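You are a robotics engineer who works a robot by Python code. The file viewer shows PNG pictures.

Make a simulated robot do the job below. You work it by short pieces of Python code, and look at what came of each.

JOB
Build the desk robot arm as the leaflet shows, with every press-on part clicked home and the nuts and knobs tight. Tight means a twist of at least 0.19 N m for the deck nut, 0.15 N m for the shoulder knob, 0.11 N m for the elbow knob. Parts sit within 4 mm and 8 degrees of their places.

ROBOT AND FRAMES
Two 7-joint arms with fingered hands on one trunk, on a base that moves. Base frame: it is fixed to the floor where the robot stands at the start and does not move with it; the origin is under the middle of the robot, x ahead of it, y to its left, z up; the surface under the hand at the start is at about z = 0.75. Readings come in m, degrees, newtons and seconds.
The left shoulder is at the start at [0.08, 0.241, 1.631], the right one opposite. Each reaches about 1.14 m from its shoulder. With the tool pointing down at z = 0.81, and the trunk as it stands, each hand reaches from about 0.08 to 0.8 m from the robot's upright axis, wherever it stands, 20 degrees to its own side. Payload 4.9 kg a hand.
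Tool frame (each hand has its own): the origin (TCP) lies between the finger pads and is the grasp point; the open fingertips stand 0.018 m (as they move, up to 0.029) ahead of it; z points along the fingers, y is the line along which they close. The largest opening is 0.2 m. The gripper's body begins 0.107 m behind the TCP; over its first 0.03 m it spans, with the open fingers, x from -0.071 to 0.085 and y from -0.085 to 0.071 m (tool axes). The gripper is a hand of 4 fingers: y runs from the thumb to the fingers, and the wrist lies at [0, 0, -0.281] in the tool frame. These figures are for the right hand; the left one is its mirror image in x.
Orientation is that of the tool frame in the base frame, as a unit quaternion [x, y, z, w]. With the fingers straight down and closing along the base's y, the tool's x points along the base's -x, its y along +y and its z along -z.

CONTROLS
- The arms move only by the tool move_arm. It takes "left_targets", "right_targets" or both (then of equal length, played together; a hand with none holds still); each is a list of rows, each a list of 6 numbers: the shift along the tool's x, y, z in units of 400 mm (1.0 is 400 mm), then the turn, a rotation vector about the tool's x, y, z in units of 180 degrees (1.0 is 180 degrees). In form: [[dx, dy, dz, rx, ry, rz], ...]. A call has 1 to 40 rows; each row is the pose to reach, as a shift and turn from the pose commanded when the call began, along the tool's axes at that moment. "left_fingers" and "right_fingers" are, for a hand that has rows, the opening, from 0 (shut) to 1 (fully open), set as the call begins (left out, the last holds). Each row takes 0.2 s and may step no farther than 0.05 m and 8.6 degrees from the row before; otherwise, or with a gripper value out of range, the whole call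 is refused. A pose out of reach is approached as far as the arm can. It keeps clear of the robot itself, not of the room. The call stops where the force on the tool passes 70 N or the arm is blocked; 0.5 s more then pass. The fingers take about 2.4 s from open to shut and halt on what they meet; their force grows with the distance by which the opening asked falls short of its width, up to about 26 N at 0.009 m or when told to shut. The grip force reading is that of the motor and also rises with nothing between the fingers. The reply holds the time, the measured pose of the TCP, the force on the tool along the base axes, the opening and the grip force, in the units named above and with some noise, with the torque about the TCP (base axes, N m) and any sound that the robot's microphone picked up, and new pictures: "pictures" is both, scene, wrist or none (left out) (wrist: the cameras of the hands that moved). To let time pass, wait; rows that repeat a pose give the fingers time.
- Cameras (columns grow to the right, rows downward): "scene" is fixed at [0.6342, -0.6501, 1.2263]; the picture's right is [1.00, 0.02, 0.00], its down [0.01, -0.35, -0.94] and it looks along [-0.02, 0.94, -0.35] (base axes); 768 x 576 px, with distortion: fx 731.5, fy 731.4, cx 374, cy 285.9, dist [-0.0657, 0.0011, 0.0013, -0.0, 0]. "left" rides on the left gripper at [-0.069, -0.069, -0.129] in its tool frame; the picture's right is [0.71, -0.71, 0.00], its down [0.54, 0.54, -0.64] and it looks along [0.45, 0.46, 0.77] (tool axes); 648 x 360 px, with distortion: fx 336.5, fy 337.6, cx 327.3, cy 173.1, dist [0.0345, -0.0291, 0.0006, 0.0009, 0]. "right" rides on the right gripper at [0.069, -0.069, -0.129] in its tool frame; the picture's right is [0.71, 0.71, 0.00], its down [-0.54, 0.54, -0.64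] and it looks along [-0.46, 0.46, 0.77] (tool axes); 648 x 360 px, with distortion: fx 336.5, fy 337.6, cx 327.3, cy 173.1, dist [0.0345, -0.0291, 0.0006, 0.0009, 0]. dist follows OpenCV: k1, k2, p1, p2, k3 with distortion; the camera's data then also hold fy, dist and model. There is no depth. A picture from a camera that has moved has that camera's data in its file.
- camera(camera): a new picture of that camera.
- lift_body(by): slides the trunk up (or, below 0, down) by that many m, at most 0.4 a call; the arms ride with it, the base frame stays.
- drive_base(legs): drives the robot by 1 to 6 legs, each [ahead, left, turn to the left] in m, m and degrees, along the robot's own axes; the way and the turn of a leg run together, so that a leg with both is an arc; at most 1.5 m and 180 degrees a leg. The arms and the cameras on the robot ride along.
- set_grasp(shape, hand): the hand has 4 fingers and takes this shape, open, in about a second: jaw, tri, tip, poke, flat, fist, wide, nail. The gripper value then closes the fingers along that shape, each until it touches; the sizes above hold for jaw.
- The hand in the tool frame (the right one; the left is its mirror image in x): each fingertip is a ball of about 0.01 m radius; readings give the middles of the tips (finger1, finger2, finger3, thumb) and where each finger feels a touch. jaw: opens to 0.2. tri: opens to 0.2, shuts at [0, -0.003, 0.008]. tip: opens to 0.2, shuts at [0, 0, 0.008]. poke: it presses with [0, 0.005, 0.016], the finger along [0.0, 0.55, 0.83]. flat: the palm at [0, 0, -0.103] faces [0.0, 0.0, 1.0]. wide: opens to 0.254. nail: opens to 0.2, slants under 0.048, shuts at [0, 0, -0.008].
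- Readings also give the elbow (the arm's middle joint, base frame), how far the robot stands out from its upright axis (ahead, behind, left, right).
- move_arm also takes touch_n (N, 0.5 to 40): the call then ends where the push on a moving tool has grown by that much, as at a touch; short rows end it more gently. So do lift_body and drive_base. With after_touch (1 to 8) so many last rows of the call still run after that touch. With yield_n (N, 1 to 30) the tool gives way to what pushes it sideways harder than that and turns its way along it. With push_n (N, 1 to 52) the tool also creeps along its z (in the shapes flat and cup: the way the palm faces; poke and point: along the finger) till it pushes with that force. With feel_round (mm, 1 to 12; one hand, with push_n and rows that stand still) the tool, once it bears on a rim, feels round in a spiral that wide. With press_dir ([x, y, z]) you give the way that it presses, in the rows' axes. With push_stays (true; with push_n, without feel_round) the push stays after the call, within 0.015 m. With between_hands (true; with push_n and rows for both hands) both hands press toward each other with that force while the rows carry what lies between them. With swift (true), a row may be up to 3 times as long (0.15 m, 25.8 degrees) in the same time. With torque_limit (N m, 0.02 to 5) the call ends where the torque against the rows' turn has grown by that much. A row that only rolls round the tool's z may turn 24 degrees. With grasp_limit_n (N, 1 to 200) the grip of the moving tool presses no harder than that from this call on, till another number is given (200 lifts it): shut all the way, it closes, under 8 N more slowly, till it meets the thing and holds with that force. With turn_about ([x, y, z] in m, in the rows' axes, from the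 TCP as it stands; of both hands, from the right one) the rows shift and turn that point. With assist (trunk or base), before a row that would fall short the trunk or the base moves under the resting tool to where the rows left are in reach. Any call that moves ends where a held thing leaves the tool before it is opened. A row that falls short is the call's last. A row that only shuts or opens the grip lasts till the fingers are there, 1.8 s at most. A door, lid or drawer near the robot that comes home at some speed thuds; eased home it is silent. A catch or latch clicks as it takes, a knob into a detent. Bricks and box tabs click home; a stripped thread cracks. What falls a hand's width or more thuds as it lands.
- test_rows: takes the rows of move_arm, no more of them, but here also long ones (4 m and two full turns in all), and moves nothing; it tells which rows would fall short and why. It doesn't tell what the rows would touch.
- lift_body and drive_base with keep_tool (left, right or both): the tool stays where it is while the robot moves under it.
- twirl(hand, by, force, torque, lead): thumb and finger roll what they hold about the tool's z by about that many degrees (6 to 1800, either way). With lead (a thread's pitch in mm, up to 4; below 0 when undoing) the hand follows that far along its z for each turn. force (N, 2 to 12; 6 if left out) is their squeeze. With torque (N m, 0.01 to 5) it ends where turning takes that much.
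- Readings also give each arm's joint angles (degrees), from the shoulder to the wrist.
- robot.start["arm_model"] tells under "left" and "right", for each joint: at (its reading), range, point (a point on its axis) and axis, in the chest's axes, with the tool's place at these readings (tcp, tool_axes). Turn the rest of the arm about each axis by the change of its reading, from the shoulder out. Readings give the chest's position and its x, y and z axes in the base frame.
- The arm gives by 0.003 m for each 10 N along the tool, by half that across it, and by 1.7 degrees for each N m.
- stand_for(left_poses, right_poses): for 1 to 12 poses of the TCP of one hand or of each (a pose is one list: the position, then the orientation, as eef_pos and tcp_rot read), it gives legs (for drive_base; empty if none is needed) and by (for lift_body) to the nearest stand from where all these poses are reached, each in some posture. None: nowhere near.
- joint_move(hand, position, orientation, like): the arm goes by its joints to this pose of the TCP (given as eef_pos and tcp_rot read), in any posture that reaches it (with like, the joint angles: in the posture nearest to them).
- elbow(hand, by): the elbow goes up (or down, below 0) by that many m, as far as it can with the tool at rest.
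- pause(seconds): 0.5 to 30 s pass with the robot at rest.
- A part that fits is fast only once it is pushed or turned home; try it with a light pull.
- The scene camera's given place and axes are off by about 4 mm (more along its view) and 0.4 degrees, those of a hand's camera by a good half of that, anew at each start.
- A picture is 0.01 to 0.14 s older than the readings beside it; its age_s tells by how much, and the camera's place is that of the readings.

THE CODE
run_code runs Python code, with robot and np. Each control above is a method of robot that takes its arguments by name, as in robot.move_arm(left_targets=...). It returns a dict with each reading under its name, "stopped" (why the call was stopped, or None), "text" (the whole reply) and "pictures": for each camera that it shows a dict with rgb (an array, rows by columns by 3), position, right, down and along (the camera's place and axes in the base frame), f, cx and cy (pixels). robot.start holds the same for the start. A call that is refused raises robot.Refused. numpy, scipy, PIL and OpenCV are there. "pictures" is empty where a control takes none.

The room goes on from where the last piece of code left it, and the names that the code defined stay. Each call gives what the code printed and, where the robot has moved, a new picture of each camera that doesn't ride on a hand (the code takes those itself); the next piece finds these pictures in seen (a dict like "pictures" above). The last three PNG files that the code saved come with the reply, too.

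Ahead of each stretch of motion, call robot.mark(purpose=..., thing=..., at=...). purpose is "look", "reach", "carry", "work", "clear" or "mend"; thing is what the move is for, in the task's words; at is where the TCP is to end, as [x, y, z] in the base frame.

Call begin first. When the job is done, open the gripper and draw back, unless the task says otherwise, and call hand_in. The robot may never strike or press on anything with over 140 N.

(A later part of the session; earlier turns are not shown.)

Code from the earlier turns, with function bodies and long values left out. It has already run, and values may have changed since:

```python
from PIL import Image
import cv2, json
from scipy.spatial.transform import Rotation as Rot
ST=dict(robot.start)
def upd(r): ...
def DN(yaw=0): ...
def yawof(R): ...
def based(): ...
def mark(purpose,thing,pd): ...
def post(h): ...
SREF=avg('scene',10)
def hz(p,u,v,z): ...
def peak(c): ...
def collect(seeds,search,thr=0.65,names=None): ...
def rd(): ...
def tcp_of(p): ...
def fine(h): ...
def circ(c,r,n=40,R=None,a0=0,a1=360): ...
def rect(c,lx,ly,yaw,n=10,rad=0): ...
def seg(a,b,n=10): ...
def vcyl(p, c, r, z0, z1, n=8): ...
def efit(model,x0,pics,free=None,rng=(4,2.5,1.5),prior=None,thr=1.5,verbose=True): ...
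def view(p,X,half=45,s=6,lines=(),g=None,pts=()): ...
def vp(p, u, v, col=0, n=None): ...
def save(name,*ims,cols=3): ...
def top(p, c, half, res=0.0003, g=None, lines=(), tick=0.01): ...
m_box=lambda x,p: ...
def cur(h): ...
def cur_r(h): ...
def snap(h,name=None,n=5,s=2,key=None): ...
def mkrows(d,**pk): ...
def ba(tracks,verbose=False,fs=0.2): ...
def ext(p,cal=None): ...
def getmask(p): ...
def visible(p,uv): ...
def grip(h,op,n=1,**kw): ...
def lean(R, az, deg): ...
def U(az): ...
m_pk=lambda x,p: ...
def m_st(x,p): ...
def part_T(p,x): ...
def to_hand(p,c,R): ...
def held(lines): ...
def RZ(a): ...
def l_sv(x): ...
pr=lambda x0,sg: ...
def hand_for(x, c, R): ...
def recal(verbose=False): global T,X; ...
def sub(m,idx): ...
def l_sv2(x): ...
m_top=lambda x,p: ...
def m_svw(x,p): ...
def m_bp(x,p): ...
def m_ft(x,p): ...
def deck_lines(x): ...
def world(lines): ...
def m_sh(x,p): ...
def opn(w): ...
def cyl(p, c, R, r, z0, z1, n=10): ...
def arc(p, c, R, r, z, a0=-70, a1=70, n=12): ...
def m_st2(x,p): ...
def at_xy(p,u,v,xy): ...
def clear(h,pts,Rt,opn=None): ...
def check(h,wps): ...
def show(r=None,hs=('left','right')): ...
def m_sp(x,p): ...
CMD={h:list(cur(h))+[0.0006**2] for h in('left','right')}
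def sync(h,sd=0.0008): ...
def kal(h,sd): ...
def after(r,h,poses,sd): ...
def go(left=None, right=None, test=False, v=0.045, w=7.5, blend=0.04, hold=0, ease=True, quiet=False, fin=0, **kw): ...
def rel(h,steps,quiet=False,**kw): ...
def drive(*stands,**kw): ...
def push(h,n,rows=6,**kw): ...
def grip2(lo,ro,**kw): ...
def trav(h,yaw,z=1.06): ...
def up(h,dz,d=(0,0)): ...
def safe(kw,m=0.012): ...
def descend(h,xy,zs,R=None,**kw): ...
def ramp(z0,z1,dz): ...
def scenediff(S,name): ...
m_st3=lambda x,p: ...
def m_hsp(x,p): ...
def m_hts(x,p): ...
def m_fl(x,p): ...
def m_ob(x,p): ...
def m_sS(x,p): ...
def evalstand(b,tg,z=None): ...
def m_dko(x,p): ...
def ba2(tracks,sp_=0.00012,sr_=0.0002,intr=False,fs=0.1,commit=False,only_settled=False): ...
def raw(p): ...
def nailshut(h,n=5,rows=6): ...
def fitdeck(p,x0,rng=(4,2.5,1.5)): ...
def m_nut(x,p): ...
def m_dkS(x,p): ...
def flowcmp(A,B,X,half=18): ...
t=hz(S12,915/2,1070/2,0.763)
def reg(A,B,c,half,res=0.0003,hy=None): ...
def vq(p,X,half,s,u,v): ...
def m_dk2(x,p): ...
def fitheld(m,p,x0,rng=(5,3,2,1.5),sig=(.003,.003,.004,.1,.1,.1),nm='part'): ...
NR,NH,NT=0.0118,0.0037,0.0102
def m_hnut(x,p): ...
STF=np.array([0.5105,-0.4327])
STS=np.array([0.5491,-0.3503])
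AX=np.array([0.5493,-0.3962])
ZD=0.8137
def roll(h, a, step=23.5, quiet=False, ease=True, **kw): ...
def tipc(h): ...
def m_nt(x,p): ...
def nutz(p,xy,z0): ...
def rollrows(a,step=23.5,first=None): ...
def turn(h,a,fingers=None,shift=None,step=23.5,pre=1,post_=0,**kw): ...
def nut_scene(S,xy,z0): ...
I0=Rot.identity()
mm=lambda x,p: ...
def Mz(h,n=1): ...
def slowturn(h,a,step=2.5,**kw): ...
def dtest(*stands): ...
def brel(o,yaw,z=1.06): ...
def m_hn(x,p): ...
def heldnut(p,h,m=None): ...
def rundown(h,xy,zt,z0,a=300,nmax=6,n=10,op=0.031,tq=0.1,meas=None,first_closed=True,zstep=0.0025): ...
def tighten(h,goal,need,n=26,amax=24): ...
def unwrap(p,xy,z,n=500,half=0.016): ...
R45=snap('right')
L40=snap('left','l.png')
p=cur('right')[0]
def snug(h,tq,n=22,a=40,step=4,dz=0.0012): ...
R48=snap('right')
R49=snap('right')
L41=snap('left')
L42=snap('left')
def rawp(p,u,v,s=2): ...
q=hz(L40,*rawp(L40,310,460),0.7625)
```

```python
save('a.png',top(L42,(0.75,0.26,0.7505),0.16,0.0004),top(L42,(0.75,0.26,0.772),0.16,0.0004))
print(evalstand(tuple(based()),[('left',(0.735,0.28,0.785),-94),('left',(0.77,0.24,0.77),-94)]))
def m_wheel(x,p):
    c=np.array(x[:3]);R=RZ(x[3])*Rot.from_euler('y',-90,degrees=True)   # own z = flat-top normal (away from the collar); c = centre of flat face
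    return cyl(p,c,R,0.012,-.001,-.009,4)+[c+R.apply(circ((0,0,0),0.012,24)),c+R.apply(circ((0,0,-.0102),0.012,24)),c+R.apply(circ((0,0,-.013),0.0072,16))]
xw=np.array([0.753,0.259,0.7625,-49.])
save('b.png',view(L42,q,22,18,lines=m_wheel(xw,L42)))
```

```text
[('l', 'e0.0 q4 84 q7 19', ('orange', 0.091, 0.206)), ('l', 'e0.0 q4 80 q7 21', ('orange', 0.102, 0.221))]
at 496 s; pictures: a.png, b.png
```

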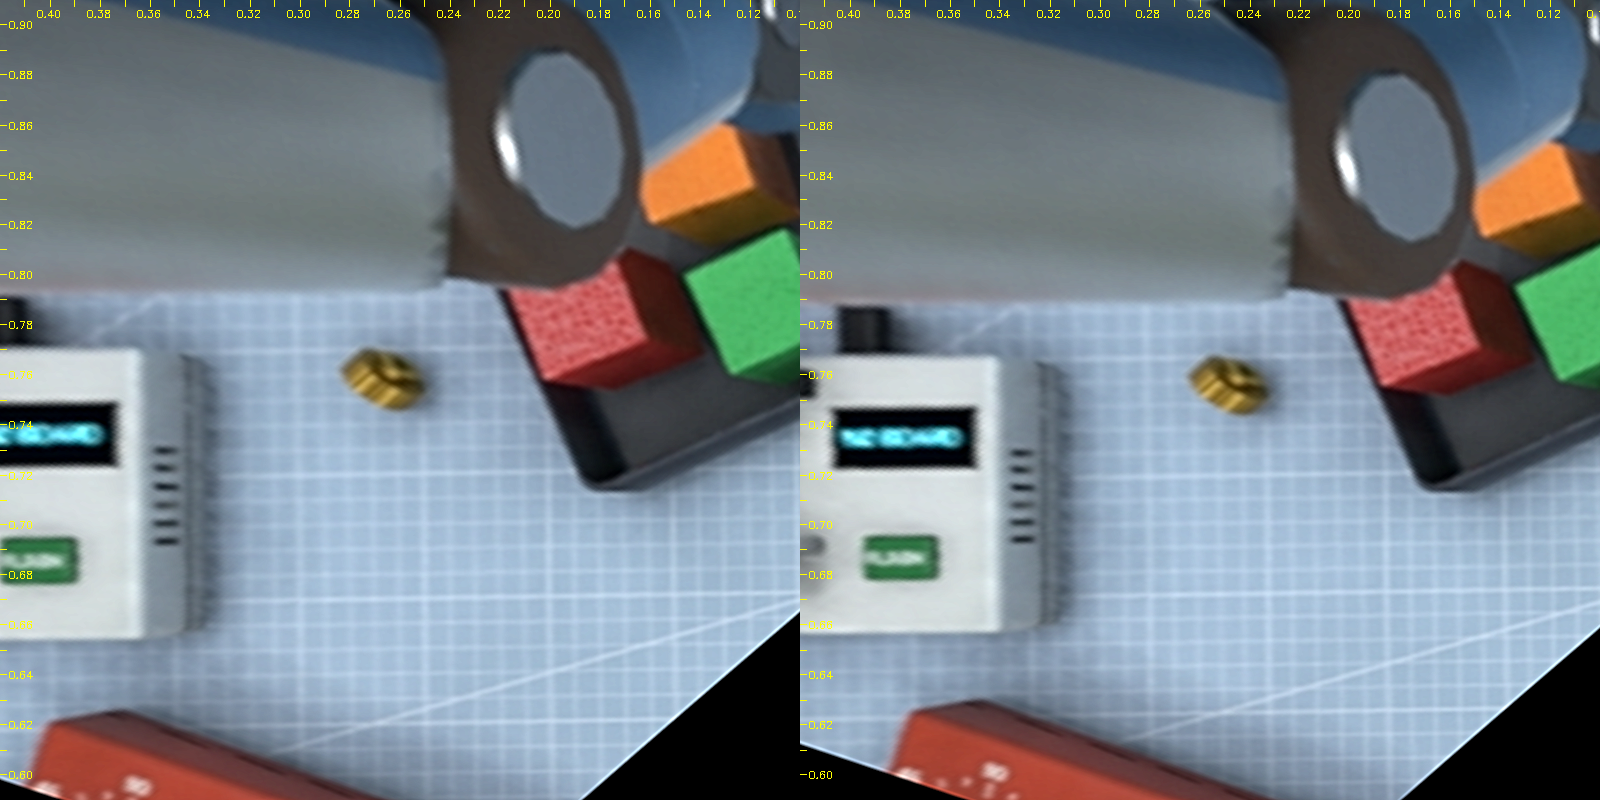

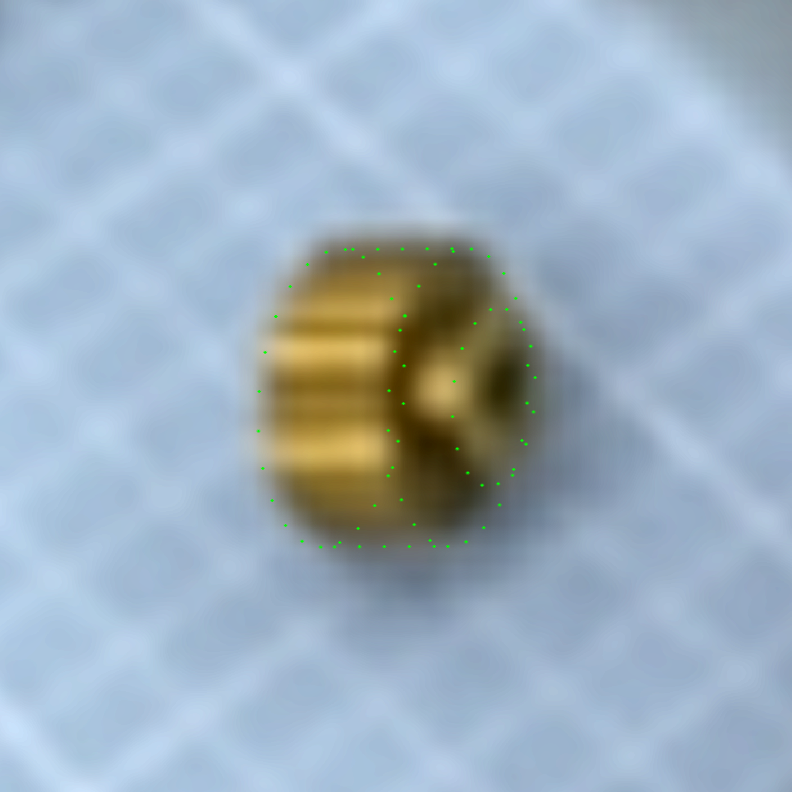

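```python
sync('left');sync('right')
u=U(-49)[:2];ps=np.r_[xw[:2]-0.026*u,0.80]
wr=[up('right',0.07),(np.array([0.62,-0.56,0.99]),DN(25)),(np.array([0.70,-0.68,1.05]),DN(55))]
wl=[(np.array([0.745,0.22,0.98]),DN(-94)),(np.r_[ps[:2],0.86],DN(-94)),(ps,DN(-94))]
safe(dict(left=wl,right=wr))
mark('mend','dropped deck nut',np.r_[ps[:2],0.783])
go(left=wl,right=wr,fin=1,hold=1,left_fingers=opn(0.002))
L43=snap('left');print(ST['left_fingertips'])
save('a.png',view(L43,xw[:3],90,5,lines=m_wheel(xw,L43)))
```

```text
check left ('orange', 0.092) monitor 0.206 ikerr 0.00 q [  87   74 -119   87   74  -61   20]
 check right ('plant', 0.204) monitor 0.966 ikerr 0.00 q [  45   62  -73   92   61 -106 -123]
14 every row is in reach
L t499.5 [0.7365 0.2766 0.8011] yaw -94.1 tilt 0.3 F [0.4 0.  0.7] M [ 0.04 -0.    0.01] op 0.0 g 8.7  sw 106 q7 22
R t499.5 [ 0.7004 -0.6795  1.0481] yaw 55.0 tilt 0.4 F [-0.6  0.2 -0.3] M [ 0.02  0.02 -0.01] op 0.0328 g 0.0  sw 80 q7 -117
   err [[0.6, -2.0, 1.1], [0.5, 0.5, -1.9]]
[[-0.0113, -0.0004, 0.0105], [-0.0011, 0.0062, 0.0074], [0.0086, 0.0016, 0.0103], [0.0001, -0.0069, 0.0091]]
at 502 s; pictures: scene, a.png
```

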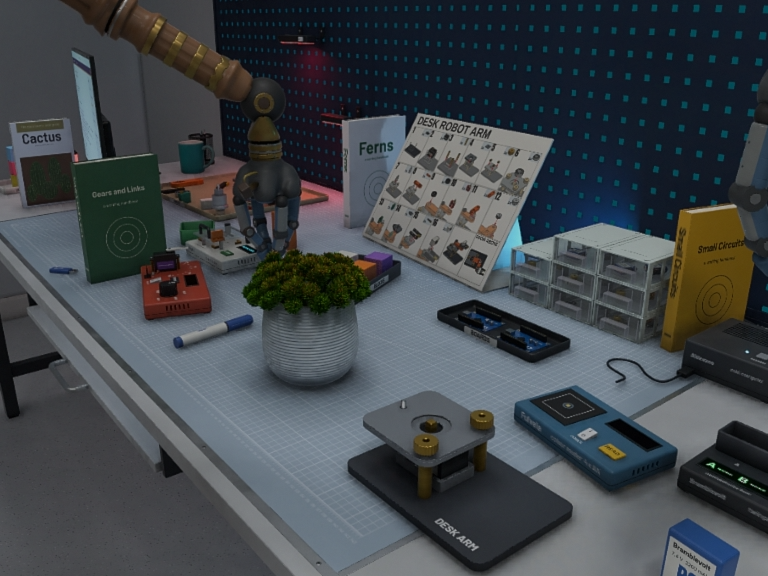

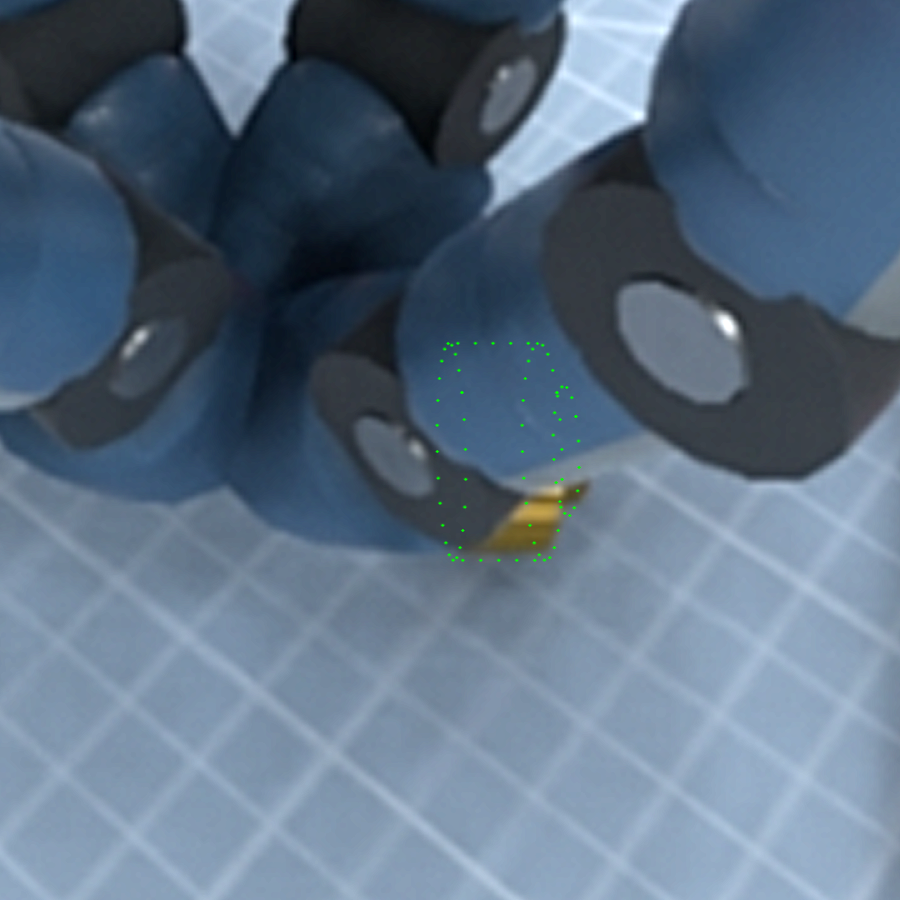

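```python
p=CMD['left'][0];st=[np.r_[0,0,z-p[2]] for z in(0.793,0.787,0.7835)]
st+=[np.r_[u*d,0.7835-p[2]] for d in np.arange(0.004,0.0221,0.003)]
st+=[st[-1],st[-1]+[0,0,0.008],st[-1]+[0,0,0.02]]
r=rel('left',st)
nf=np.r_[xw[:2]+0.024*u,0.7635]
go(left=[(np.r_[nf[:2],0.805],DN(-113))],left_fingers=opn(0.029),fin=1,hold=2,v=0.02)
L44=snap('left')
save('a.png',view(L44,nf,90,5,lines=m_nt(nf,L44)))
```

```text
L t507.5 [0.7517 0.2615 0.8039] yaw -94.2 tilt 0.2 F [0.9 0.7 0.1] M [ 0.02  0.02 -0.03] op 0.0 g 9.2  sw 106 q7 23
L t510.0 [0.7681 0.2428 0.8059] yaw -112.7 tilt 0.2 F [ 0.  -0.1 -0. ] M [-0.    0.03  0.01] op 0.0298 g 0.0  sw 107 q7 6
   err [[-0.7, 1.9, 0.9]]
at 510 s; pictures: scene, a.png
```

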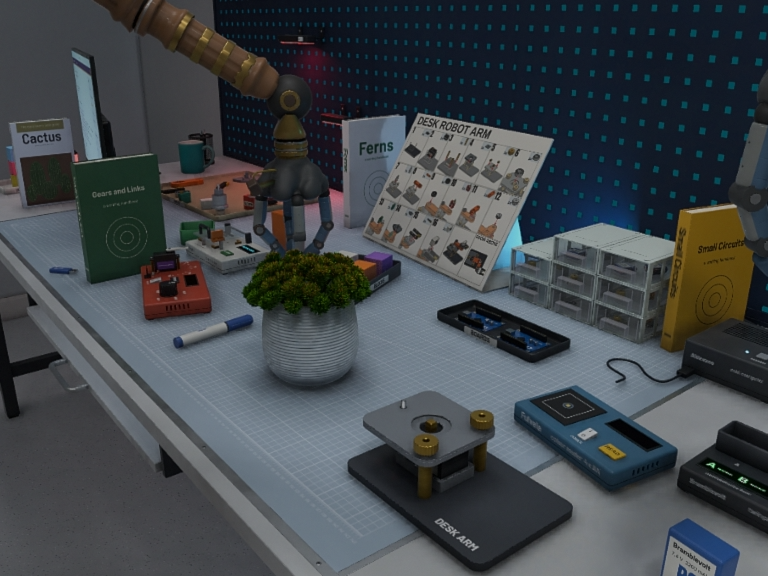

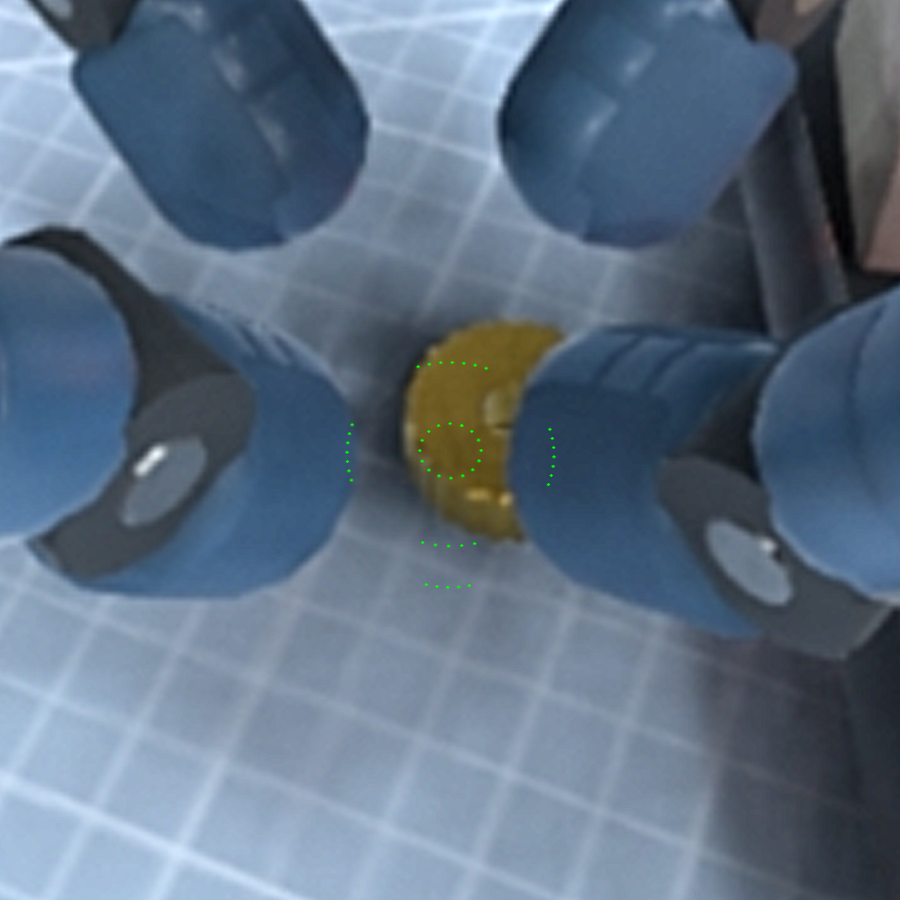

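```python
c0=hz(L44,*vp(L44,512,411),0.7635);print(c0)
m1=lambda x,p:[arc(p,np.array(x[:3]),I0,0.012,0,160,300,20),arc(p,np.array(x[:3]),I0,0.0037,0,200,320,8),arc(p,np.array(x[:3]),I0,0.012,-NT,-30,0,4)]
x=efit(m1,c0,[L44],free=[0,1],rng=(3,2,1.5));nf=x
tips=[circ(np.r_[nf[:2]+0.0245*U(-113+90*k)[:2],0.772],0.0115,16) for k in range(4)]+[circ(np.r_[nf[:2]+0.036*U(-113+90*k)[:2],0.772],0.0115,16) for k in range(4)]
save('a.png',view(L44,nf,90,4,lines=m1(x,L44)),top(L44,np.r_[nf[:2],0.772],0.09,0.00025,lines=tips))
save('b.png',top(L42,np.r_[nf[:2],0.772],0.09,0.00025,lines=tips),top(L43,np.r_[nf[:2],0.772],0.09,0.00025,lines=tips))
```

```text
[0.7762 0.2361 0.7635]
fit [0.7766 0.2365 0.7635] n 30/32 med 0.39 px
at 510 s; pictures: a.png, b.png
```

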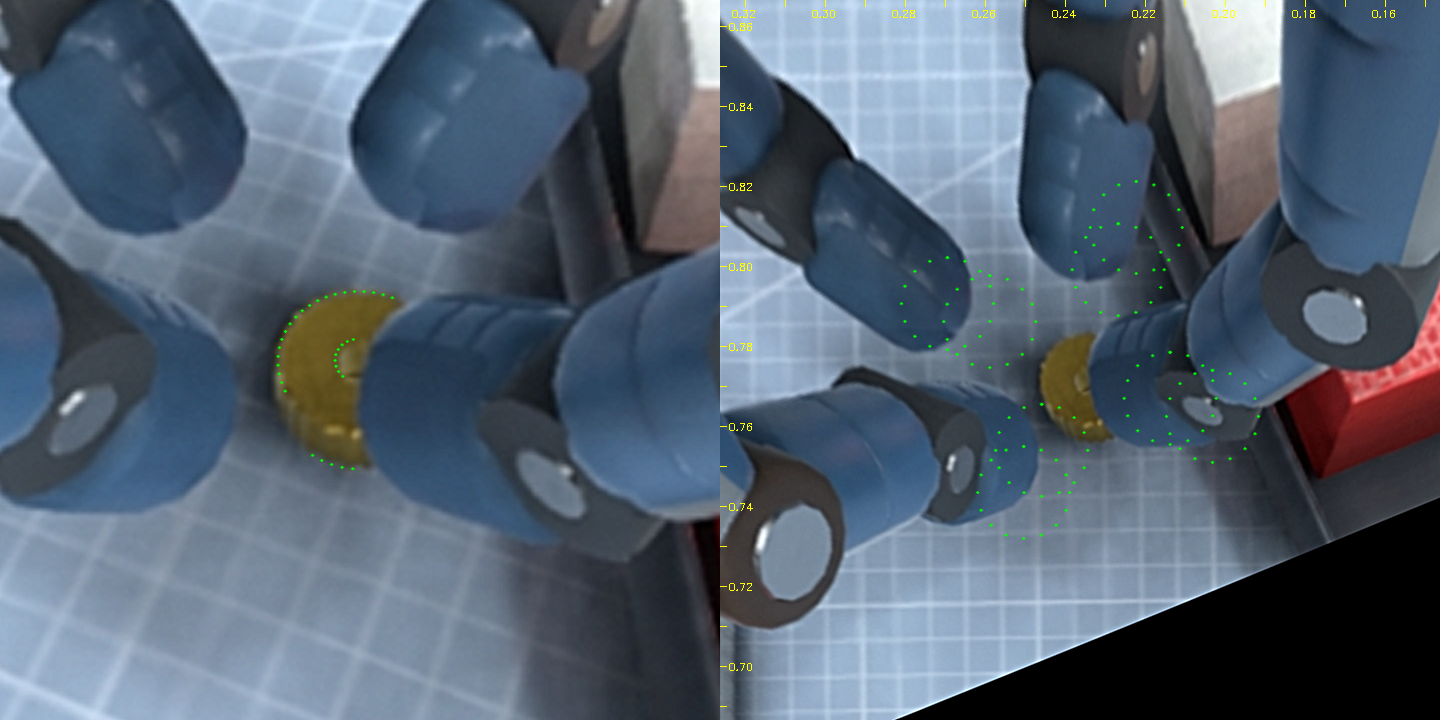

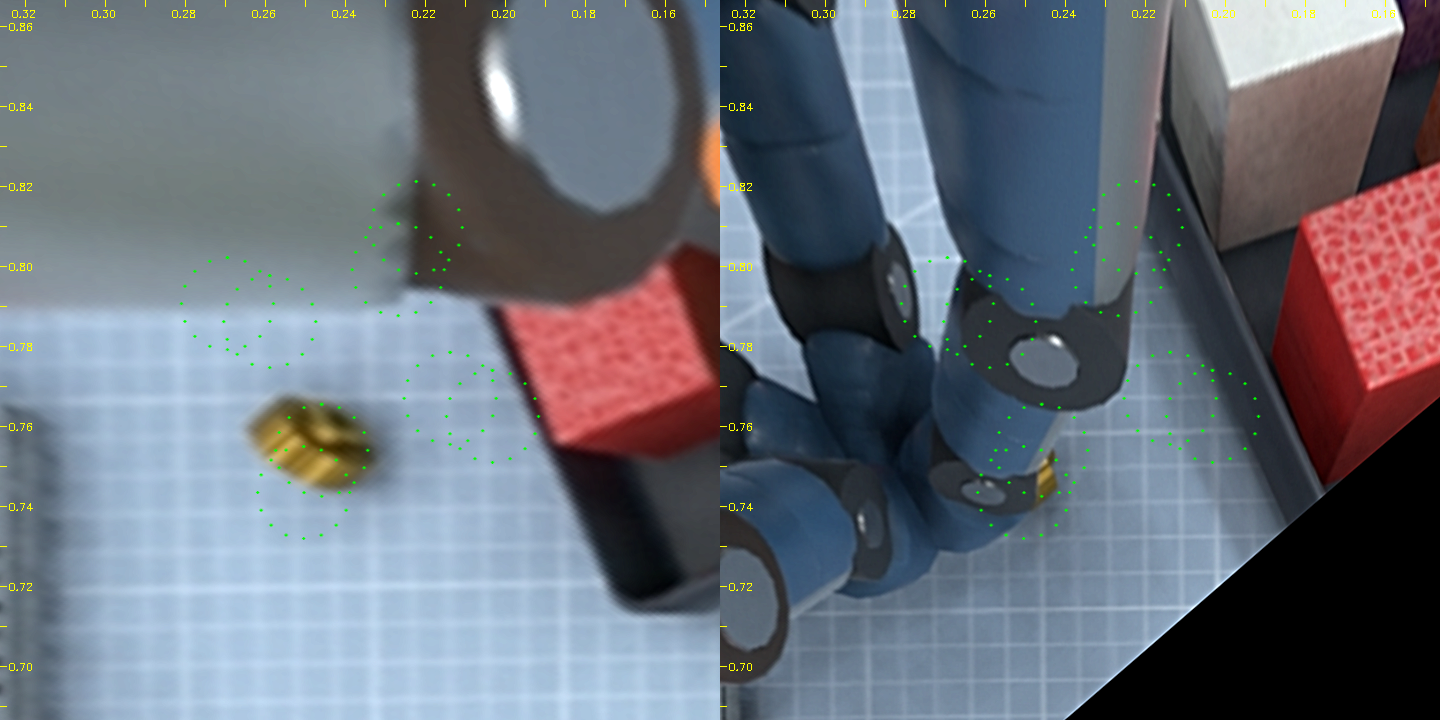

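```python
c=nf[:2]+0.0015*np.array([-0.416,0.909])
mark('reach','dropped deck nut',np.r_[c,0.770])
r=descend('left',c,[0.802]+ramp(0.802,0.776,0.005)+[0.773,0.771,0.7695,0.768,0.767],touch_n=2.5)
if cur('left')[0][2]<0.7725:
    r=grip('left',0.0,grasp_limit_n=6);print(ST['left_fingertips'])
L45=snap('left');save('a.png',view(L45,nf,100,4))
```

```text
STOPPED: stopped in row 8 (left hand): the force on the tool changed by as much as was asked; the commanded pose now lies on the row's line, as far along as the tool got
L t512.4 [0.7762 0.2385 0.7782] yaw -112.8 tilt 0.2 F [-0.2  0.9 -0.4] M [-0.02  0.04  0.01] op 0.0292 g 0.0  sw 106 q7 5
at 512 s; pictures: scene, a.png
```

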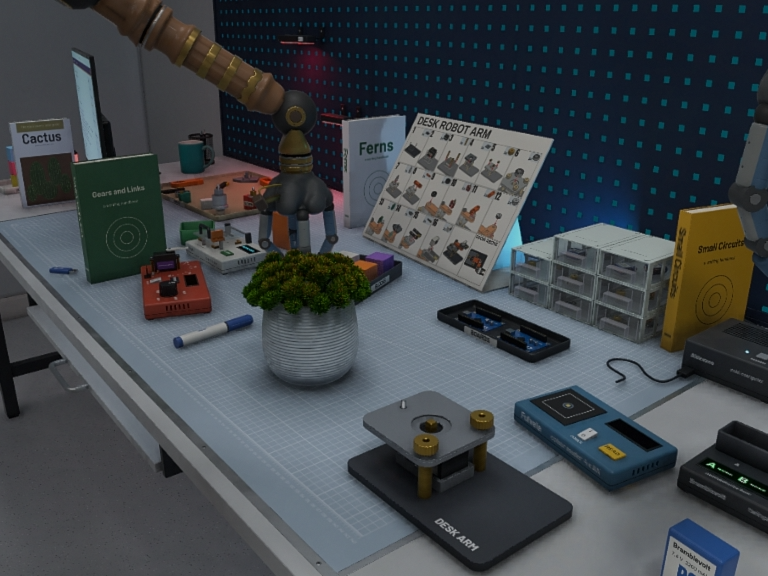

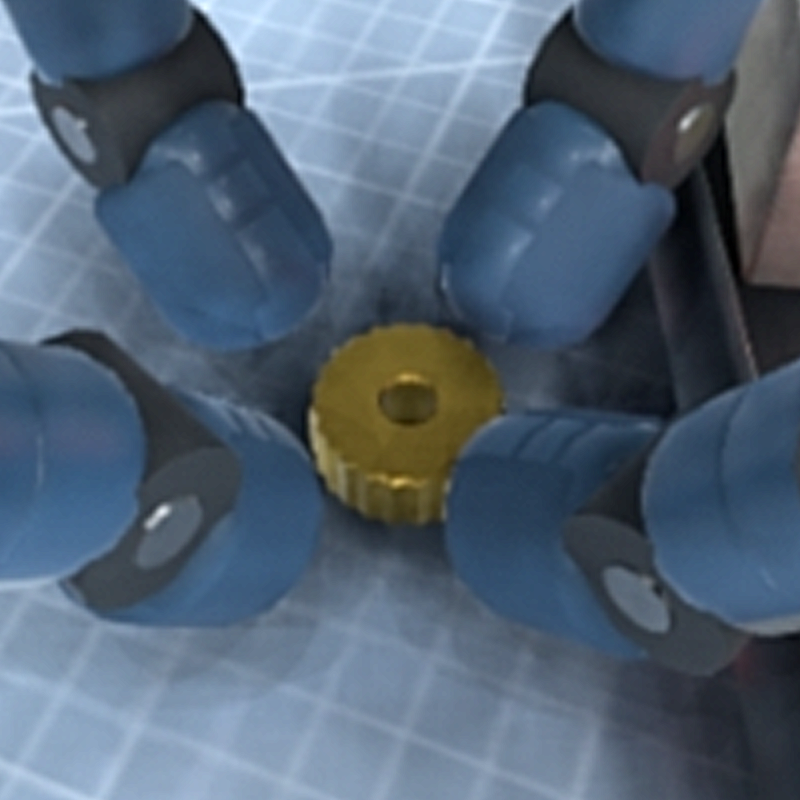

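```python
nn=np.array([-0.416,0.909]);p=CMD['left'][0]
st=[np.r_[nn*d,z-p[2]] for d,z in((.002,.778),(.004,.7765),(.0055,.7745),(.0065,.7725),(.0065,.771),(.0065,.7695),(.0065,.768))]
r=rel('left',st,touch_n=3)
if cur('left')[0][2]<0.7725:
    r=grip('left',0.0,grasp_limit_n=6);print(ST['left_fingertips'])
L45=snap('left');save('a.png',view(L45,nf,100,4))
```

```text
STOPPED: stopped in row 7 (left hand): the force on the tool changed by as much as was asked; the commanded pose now lies on the row's line, as far along as the tool got
L t514.2 [0.7736 0.243  0.77  ] yaw -112.8 tilt 0.1 F [ 0.  -0.3  1.9] M [-0.05 -0.03  0.  ] op 0.0292 g 0.2 touch - (2.7,20.9,17.9) - - sw 106 q7 4
L t515.2 [0.7731 0.2442 0.7716] yaw -112.8 tilt 0.2 F [-0.1 -0.3  1.9] M [-0.08 -0.02 -0.03] op 0.0207 g 6.1 touch (-12.2,0.2,10.6) (-0.4,12.9,8.5) (11.3,-0.5,7.8) (0.0,-12.1,8.0) sw 106 q7 4
[[-0.0205, 0.0003, 0.008], [-0.0007, 0.0201, 0.0078], [0.0197, 0.0001, 0.0081], [-0.0004, -0.019, 0.0082]]
at 515 s; pictures: scene, a.png
```

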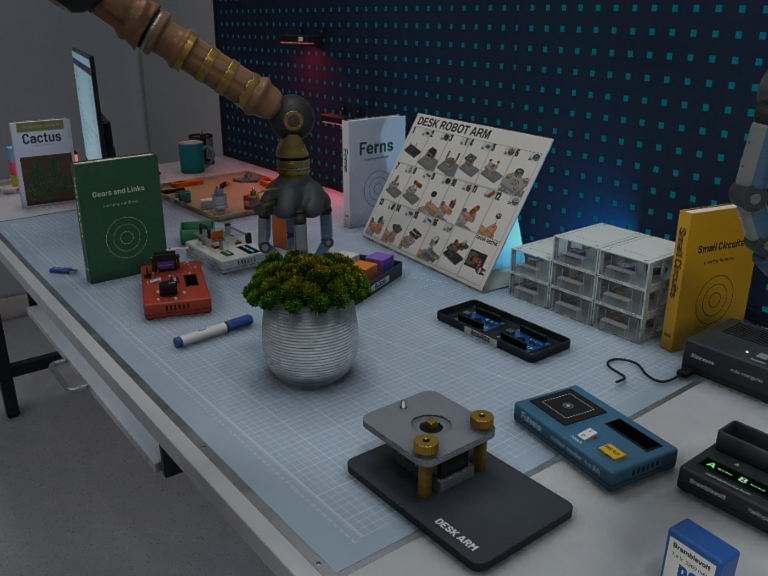

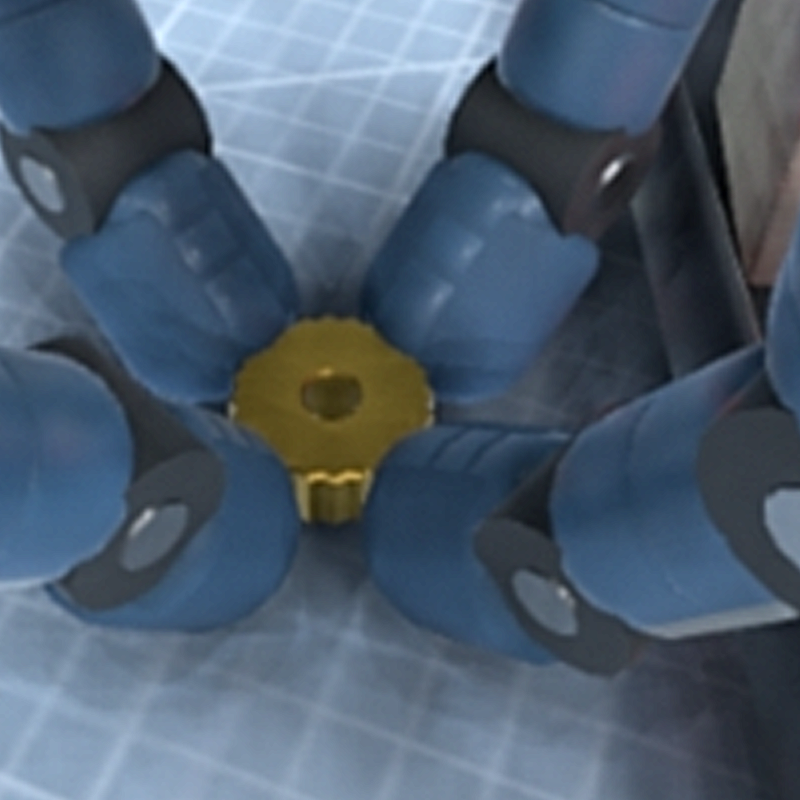

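```python
Rl=DN(-91);ph=np.r_[STS,0.853]
wl=[up('left',0.09),(np.array([0.76,0.05,0.98]),DN(-100)),(np.array([0.70,-0.2,0.99]),Rl),(np.array([0.56,-0.34,0.92]),Rl),(ph,Rl)]
safe(dict(left=wl))
mark('carry','deck nut',np.r_[STS,0.836])
go(left=wl,fin=1,hold=2)
L46=snap('left');S31=snap('scene');HN=heldnut(L46,'left')
save('a.png',view(L46,np.r_[STS,0.835],60,6,lines=m_hn(HN,L46)+[circ(np.r_[STS,ZD],0.0039,12)],pts=[np.r_[STS,0.823]]),view(S31,np.r_[STS,0.83],30,12,pts=[np.r_[STS,0.823]]))
```

```text
check left ('plant', 0.035) monitor 0.226 ikerr 0.00 q [  19   81 -125  109   68  -61  114]
21 every row is in reach
L t521.1 [ 0.5512 -0.3506  0.8529] yaw -91.0 tilt 0.1 F [ 0.1 -0.2 -0.6] M [-0.01 -0.01  0.01] op 0.0207 g 6.4 touch (-12.1,-0.3,7.0) (0.5,12.6,7.3) (12.3,0.0,8.1) (0.3,-12.1,8.0) sw 86 q7 106
   err [[2.1, -0.3, -0.1]]
nut [ 0.5514 -0.3506  0.8459] axis [-2.5 -2.5] yaw 89.1 in hand [-0.1  0.2  7. ]
at 521 s; pictures: scene, a.png
```

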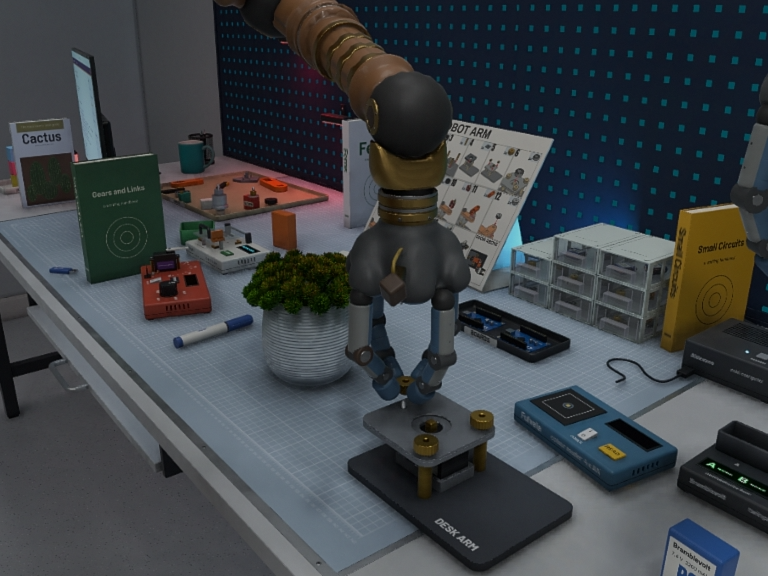

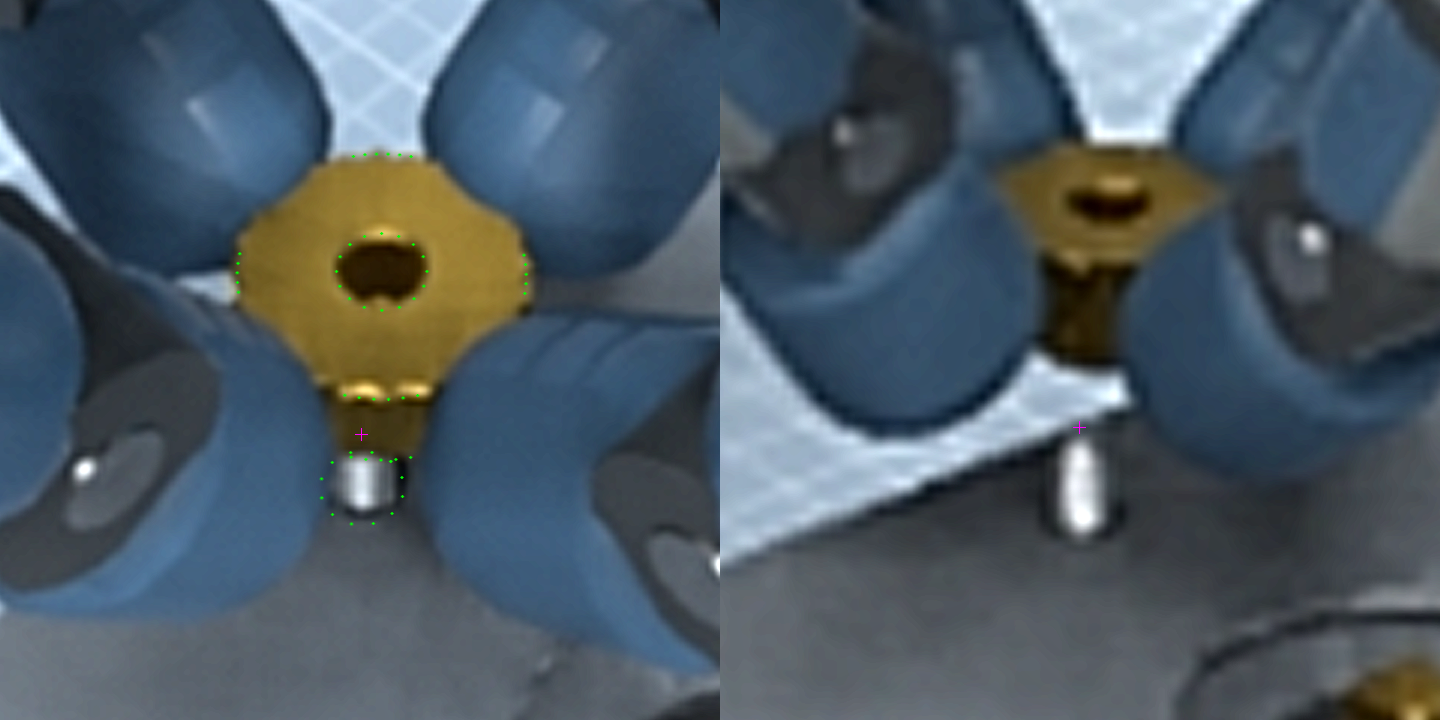

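```python
print(CMD['left'][0])
xy=np.array([0.5491,-0.3502])
r=descend('left',xy,ramp(0.853,0.845,0.003)+ramp(0.845,0.8335,0.0013),R=Rl,touch_n=3)
L47=snap('left');S32=snap('scene');x=heldnut(L47,'left');print(tipc('left'),nut_scene(S32,STS,0.831))
save('a.png',view(L47,np.r_[STS,0.828],60,5,lines=m_hn(x,L47),pts=[np.r_[STS,0.8304]]),view(S32,np.r_[STS,0.825],30,10))
```

```text
[ 0.55   -0.3504  0.853 ]
STOPPED: stopped in row 10 (left hand): the force on the tool changed by as much as was asked; the commanded pose now lies on the row's line, as far along as the tool got
L t523.5 [ 0.5491 -0.3506  0.8378] yaw -91.0 tilt 0.0 F [-1.9 -1.1 -1. ] M [ 0.01  0.02 -0.02] op 0.0208 g 5.9 touch (-12.2,0.2,8.7) (-0.2,11.7,7.7) (12.3,-0.1,7.9) (0.1,-11.6,8.6) sw 86 q7 106
nut [ 0.5494 -0.3504  0.8304] axis [-1.9 -2.5] yaw 89.0 in hand [0.2 0.3 7.4]
[ 0.5497 -0.3511] 0.831051701652263
at 524 s; pictures: scene, a.png
```

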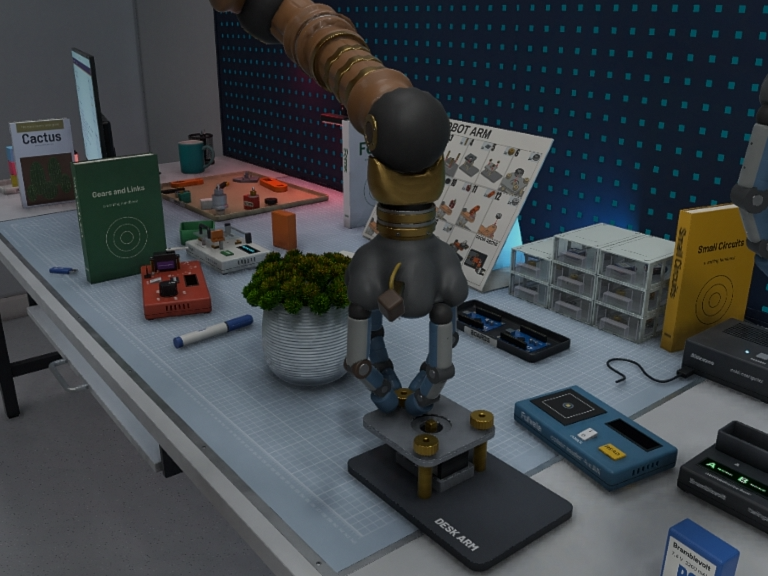

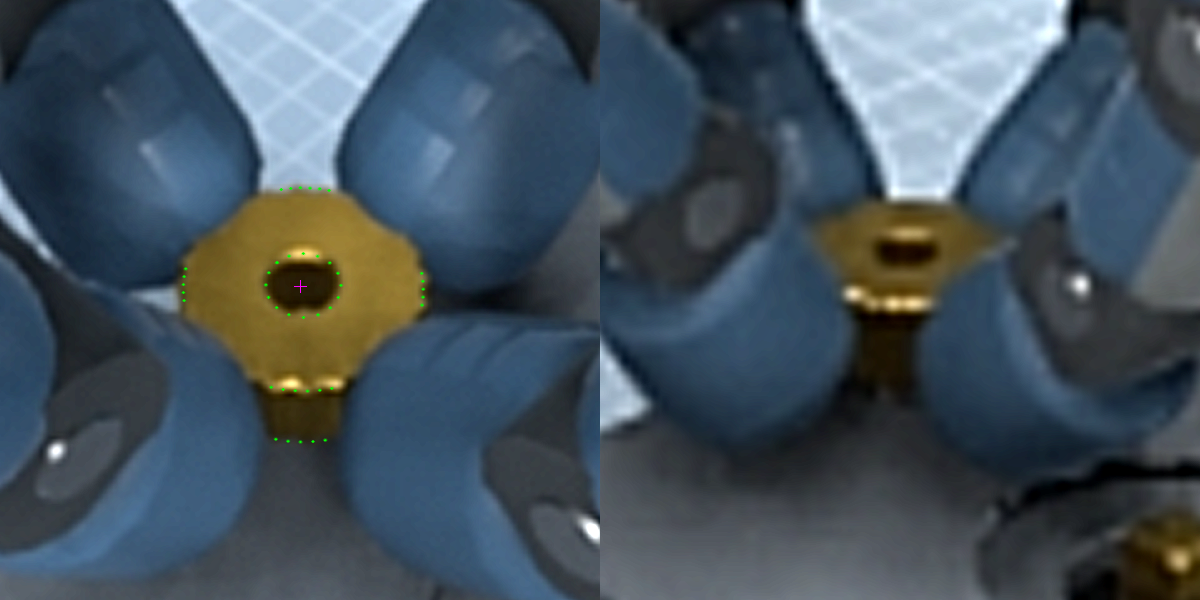

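```python
def turn(h,a,fingers=None,shift=None,step=23.5,pre=1,post_=0,**kw):
    A=rollrows(a,step);q0=ST[h+'_joint angles'][6];p0,R0=CMD[h][:2];y0=yawof(cur(h)[1]);s=np.zeros(3) if shift is None else R0.inv().apply(shift)/0.4
    rows=([[0]*6]*pre if fingers is not None else [])+[[*map(float,s),0,0,float(x/180)] for x in list(A)+[A[-1]]*post_]
    if fingers is not None: kw[h+'_fingers']=fingers
    r=upd(robot.move_arm(**{h+'_targets':rows},**kw));d=a
    if r['stopped']:
        d=(y0-yawof(cur(h)[1]));dq=(ST[h+'_joint angles'][6]-q0)*(1 if h=='right' else -1);d=d+360*np.round((dq-d)/360)
    CMD[h][1]=R0*RZ(d)
    if shift is not None: CMD[h][0]=p0+shift
    show(r,(h,));print('    turned %.0f'%d,post(h));r=dict(r);r['turned']=d;return r
print(robot.test_rows(left_targets=[[0,0,0,0,0,float(x/180)] for x in rollrows(280)])['text'][:200])
mark('work','deck nut',np.r_[STS,0.834])
print(rundown('left',STS,0.8338,0.8311,a=280,nmax=1,n=9));print(ST['left_joint angles'])
```

```text
every row is in reach
left fingertips at the last pose, as now bent (base frame): [[0.665, 0.075, 0.829], [0.638, 0.084, 0.829], [0.63, 0.057, 0.829], [0.656, 0.049, 0.829]]
L t526.7 [ 0.5484 -0.3503  0.8374] yaw -11.3 tilt 0.4 F [-2.6 -1.3 -1.2] M [-0.07  0.01  0.02] op 0.0217 g 8.6 touch (-11.8,-0.9,7.4) (0.0,11.7,7.7) (11.7,0.1,6.7) (-0.3,-13.1,6.9) sw 132 q7 -157
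    turned 280 (np.float64(132.1), ('plant', 0.117, 0.64))
L t530.9 [ 0.5507 -0.3499  0.8353] yaw -90.6 tilt 0.2 F [ 0.3 -0.1  0.1] M [-0.01 -0.01 -0.03] op 0.0303 g 0.0  sw 60 q7 92
    turned -280 (np.float64(59.6), ('plant', 0.117, 0.476))
  z 0.83021 (array([-0.03, -0.03], dtype=float32), 0.996)
('more', np.float64(0.8302068269618997))
[35.0, 47.4, -103.2, 107.7, 45.9, -92.6, 92.5]
at 531 s; pictures: scene
```

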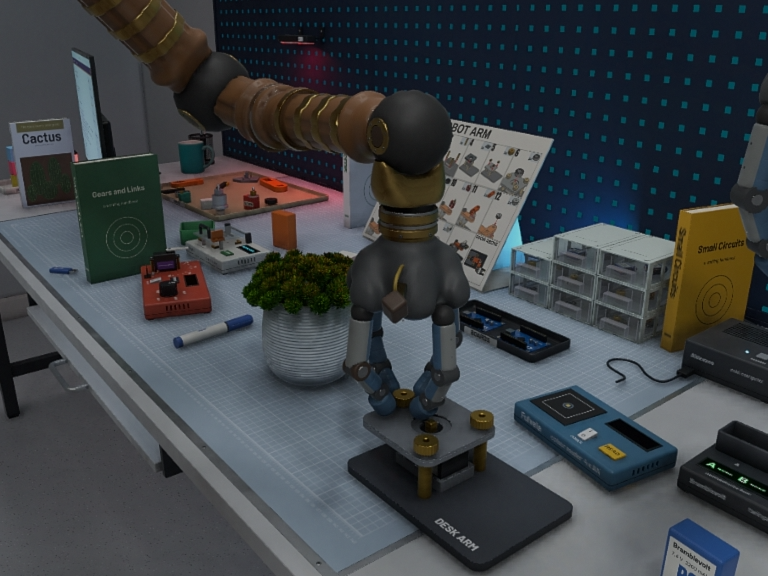

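```python
res=rundown('left',STS,0.8338,0.8302,a=280,nmax=6,n=9,first_closed=False);print(res)
if res[0]=='torque' and ST['left_joint angles'][6]>-125:
    m=max(0.05,ST['left_moment'][2]);sync('left')
    r=snug('left',float(0.24-m),a=48,dz=0.001)
L48=snap('left')
save('a.png',view(L48,np.r_[STS,0.826],50,6))
```

```text
L t534.8 [ 0.5498 -0.3513  0.8358] yaw -11.1 tilt 0.4 F [-4.1 -0.6  1. ] M [-0.    0.03  0.03] op 0.0199 g 9.1 touch (-11.6,0.5,6.3) (1.1,11.8,7.0) (11.8,-0.6,7.0) (0.1,-11.4,6.4) sw 126 q7 -159
    turned 280 (np.float64(125.6), ('plant', 0.117, 0.641))
L t538.9 [ 0.5497 -0.3494  0.8347] yaw -90.7 tilt 0.1 F [-0.8  2.   5.6] M [0.04 0.25 0.01] op 0.0313 g 0.1  sw 59 q7 92
    turned -280 (np.float64(59.4), ('plant', 0.113, 0.472))
  z 0.82934 (array([-0.02, -0.01], dtype=float32), 0.996)
L t542.9 [ 0.5491 -0.3503  0.8341] yaw -10.8 tilt 0.3 F [-1.6  0.1 -3.7] M [ 0.04 -0.08 -0.03] op 0.0197 g 8.7 touch (-12.5,1.7,7.0) (1.1,12.0,6.7) (12.6,-0.8,8.3) (-0.6,-11.7,7.5) sw 123 q7 -160
    turned 280 (np.float64(122.6), ('plant', 0.117, 0.637))
L t547.0 [ 0.5492 -0.3494  0.8343] yaw -90.5 tilt 0.1 F [-1.   0.4  3.3] M [-0.06  0.07  0.02] op 0.0323 g 0.2  sw 56 q7 91
    turned -280 (np.float64(56.3), ('plant', 0.116, 0.477))
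  z 0.82867 (array([-0.02, -0.02], dtype=float32), 0.995)
L t550.6 [ 0.549  -0.3505  0.8335] yaw -11.2 tilt 0.2 F [-1.8 -1.3  0.7] M [0.01 0.04 0.  ] op 0.0222 g 8.9 touch (-12.2,0.5,5.8) (-0.4,12.7,7.0) (12.3,1.3,6.9) (1.4,-13.2,7.2) sw 123 q7 -160
    turned 280 (np.float64(122.9), ('plant', 0.116, 0.639))
L t554.5 [ 0.5507 -0.3507  0.8338] yaw -90.8 tilt 0.1 F [0.3 0.  1.8] M [-0.03 -0.04  0.02] op 0.0311 g 0.1  sw 57 q7 91
    turned -280 (np.float64(57.1), ('plant', 0.115, 0.474))
  z 0.82801 (array([-0.02, -0.02], dtype=float32), 0.995)
L t557.9 [ 0.5501 -0.3512  0.8337] yaw -11.1 tilt 0.2 F [-2.5 -1.6  0.6] M [-0.01  0.03  0.02] op 0.0201 g 8.5 touch (-12.1,0.0,7.4) (0.2,12.6,6.9) (13.6,-0.5,7.3) (1.1,-12.3,8.0) sw 123 q7 -160
    turned 280 (np.float64(123.0), ('plant', 0.117, 0.64))
L t562.2 [ 0.5492 -0.3498  0.8357] yaw -90.6 tilt 0.4 F [0.7 0.4 4.7] M [-0.08 -0.04  0.02] op 0.0294 g 0.1  sw 56 q7 90
    turned -280 (np.float64(55.5), ('plant', 0.115, 0.476))
  z 0.82729 (array([-0.03, -0.02], dtype=float32), 0.996)
L t565.5 [ 0.5483 -0.3489  0.8348] yaw -11.1 tilt 0.4 F [-3.1  0.6 -0.4] M [-0.07  0.06  0.04] op 0.0189 g 9.1 touch (-13.4,3.3,5.9) (0.9,9.0,6.1) (11.1,-0.8,5.7) (1.1,-13.6,7.0) sw 123 q7 -160
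    turned 280 (np.float64(123.0), ('plant', 0.116, 0.642))
L t569.8 [ 0.5494 -0.3498  0.8342] yaw -90.8 tilt 0.4 F [ 0.6 -0.7  3.7] M [-0.12 -0.1   0.01] op 0.0319 g 0.0  sw 54 q7 89
    turned -280 (np.float64(54.2), ('plant', 0.117, 0.48))
  z 0.82689 (array([-0.05, -0.01], dtype=float32), 0.996)
L t573.5 [ 0.5459 -0.3474  0.8355] yaw -11.2 tilt 0.4 F [-9.9  6.5  0.5] M [ 0.32 -0.22  0.06] op 0.0149 g 8.8 touch (-3.9,10.8,7.6) - - (-1.2,-13.2,7.6) sw 123 q7 -160
    turned 280 (np.float64(122.9), ('plant', 0.115, 0.641))
L t578.5 [ 0.549  -0.3507  0.8347] yaw -90.8 tilt 0.3 F [-1.1 -0.4  3.3] M [ 0.   -0.03 -0.01] op 0.0317 g 0.0 touch (-23.8,-0.6,19.4) - - (-0.1,-25.6,19.1) sw 55 q7 89
    turned -280 (np.float64(54.6), ('plant', 0.117, 0.479))
  z 0.8276 (array([-0.48, -0.6 ], dtype=float32), 0.971)
('check', np.float64(0.8276038636426153))
at 578 s; pictures: scene, a.png
```

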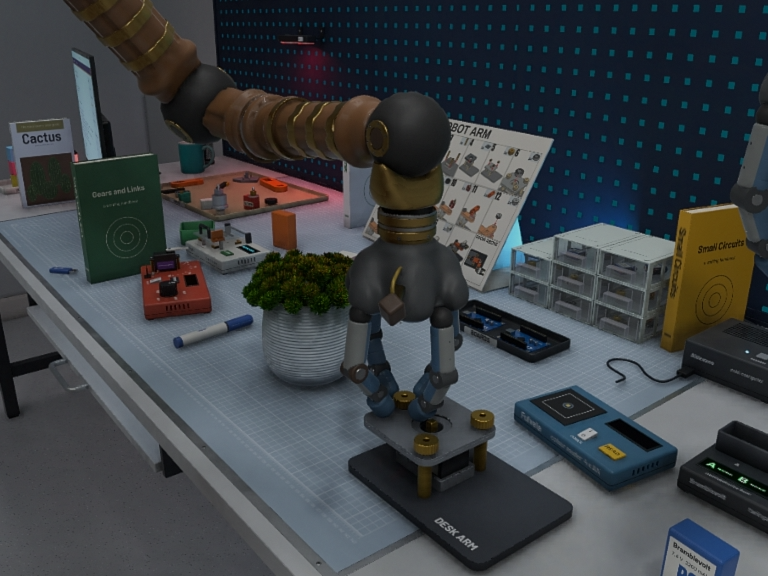

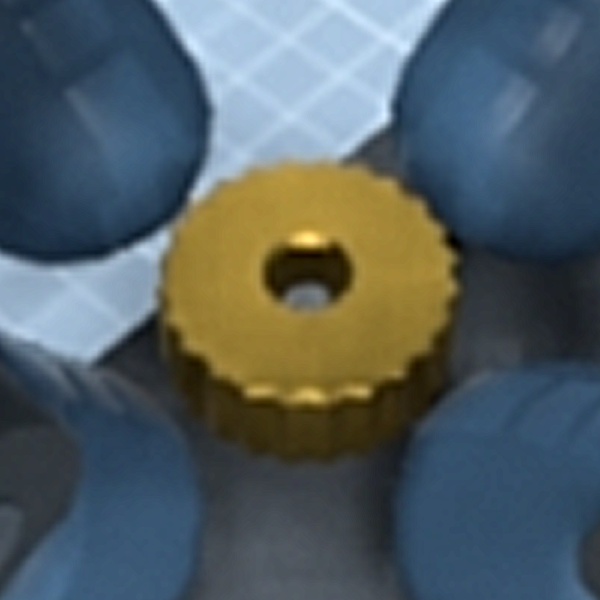

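```python
sync('left')
r=rel('left',[np.r_[0.0008,0.0011,0.0012]]*2);sync('left')
r=snug('left',0.23,a=60,dz=0.001)
L49=snap('left')
r=grip('left',opn(0.033),n=1)
S33=snap('scene');print(flowcmp(SREF,S33,t))
save('a.png',view(L49,np.r_[STS,0.826],50,6),view(S33,np.r_[AX,0.81],75,4))
```

```text
L t579.0 [ 0.5505 -0.35    0.8344] yaw -90.7 tilt 0.3 F [-2.2 -0.   4.5] M [-0.04  0.2   0.04] op 0.032 g 0.0  sw 54 q7 89
STOPPED: stopped in row 10 (left hand): the force on the tool passed its limit at 85 N (the readings are from after the stop); the commanded pose is now the measured one
L t581.7 [ 0.5489 -0.3477  0.8327] yaw -118.2 tilt 0.5 F [-0.4  1.8  3.4] M [ 0.1  -0.02 -0.06] op 0.0143 g 22.3 touch (-10.3,13.1,5.5) (10.9,-0.8,3.9) - - sw 63 q7 67
    turned 27.5 [[-0.0128, 0.0143, 0.0054], [0.0128, 0.0013, -0.0033], [0.0085, -0.0102, 0.0031], [-0.0002, -0.0136, 0.0063]]
L t583.6 [ 0.5508 -0.3472  0.8348] yaw -118.1 tilt 0.5 F [0.6 0.9 3.1] M [-0.33 -0.58 -0.01] op 0.0328 g 0.1  sw 63 q7 67
(array([-0.4 , -0.54], dtype=float32), 0.978)
at 584 s; hardest force stop 85 N; pictures: scene, a.png
```

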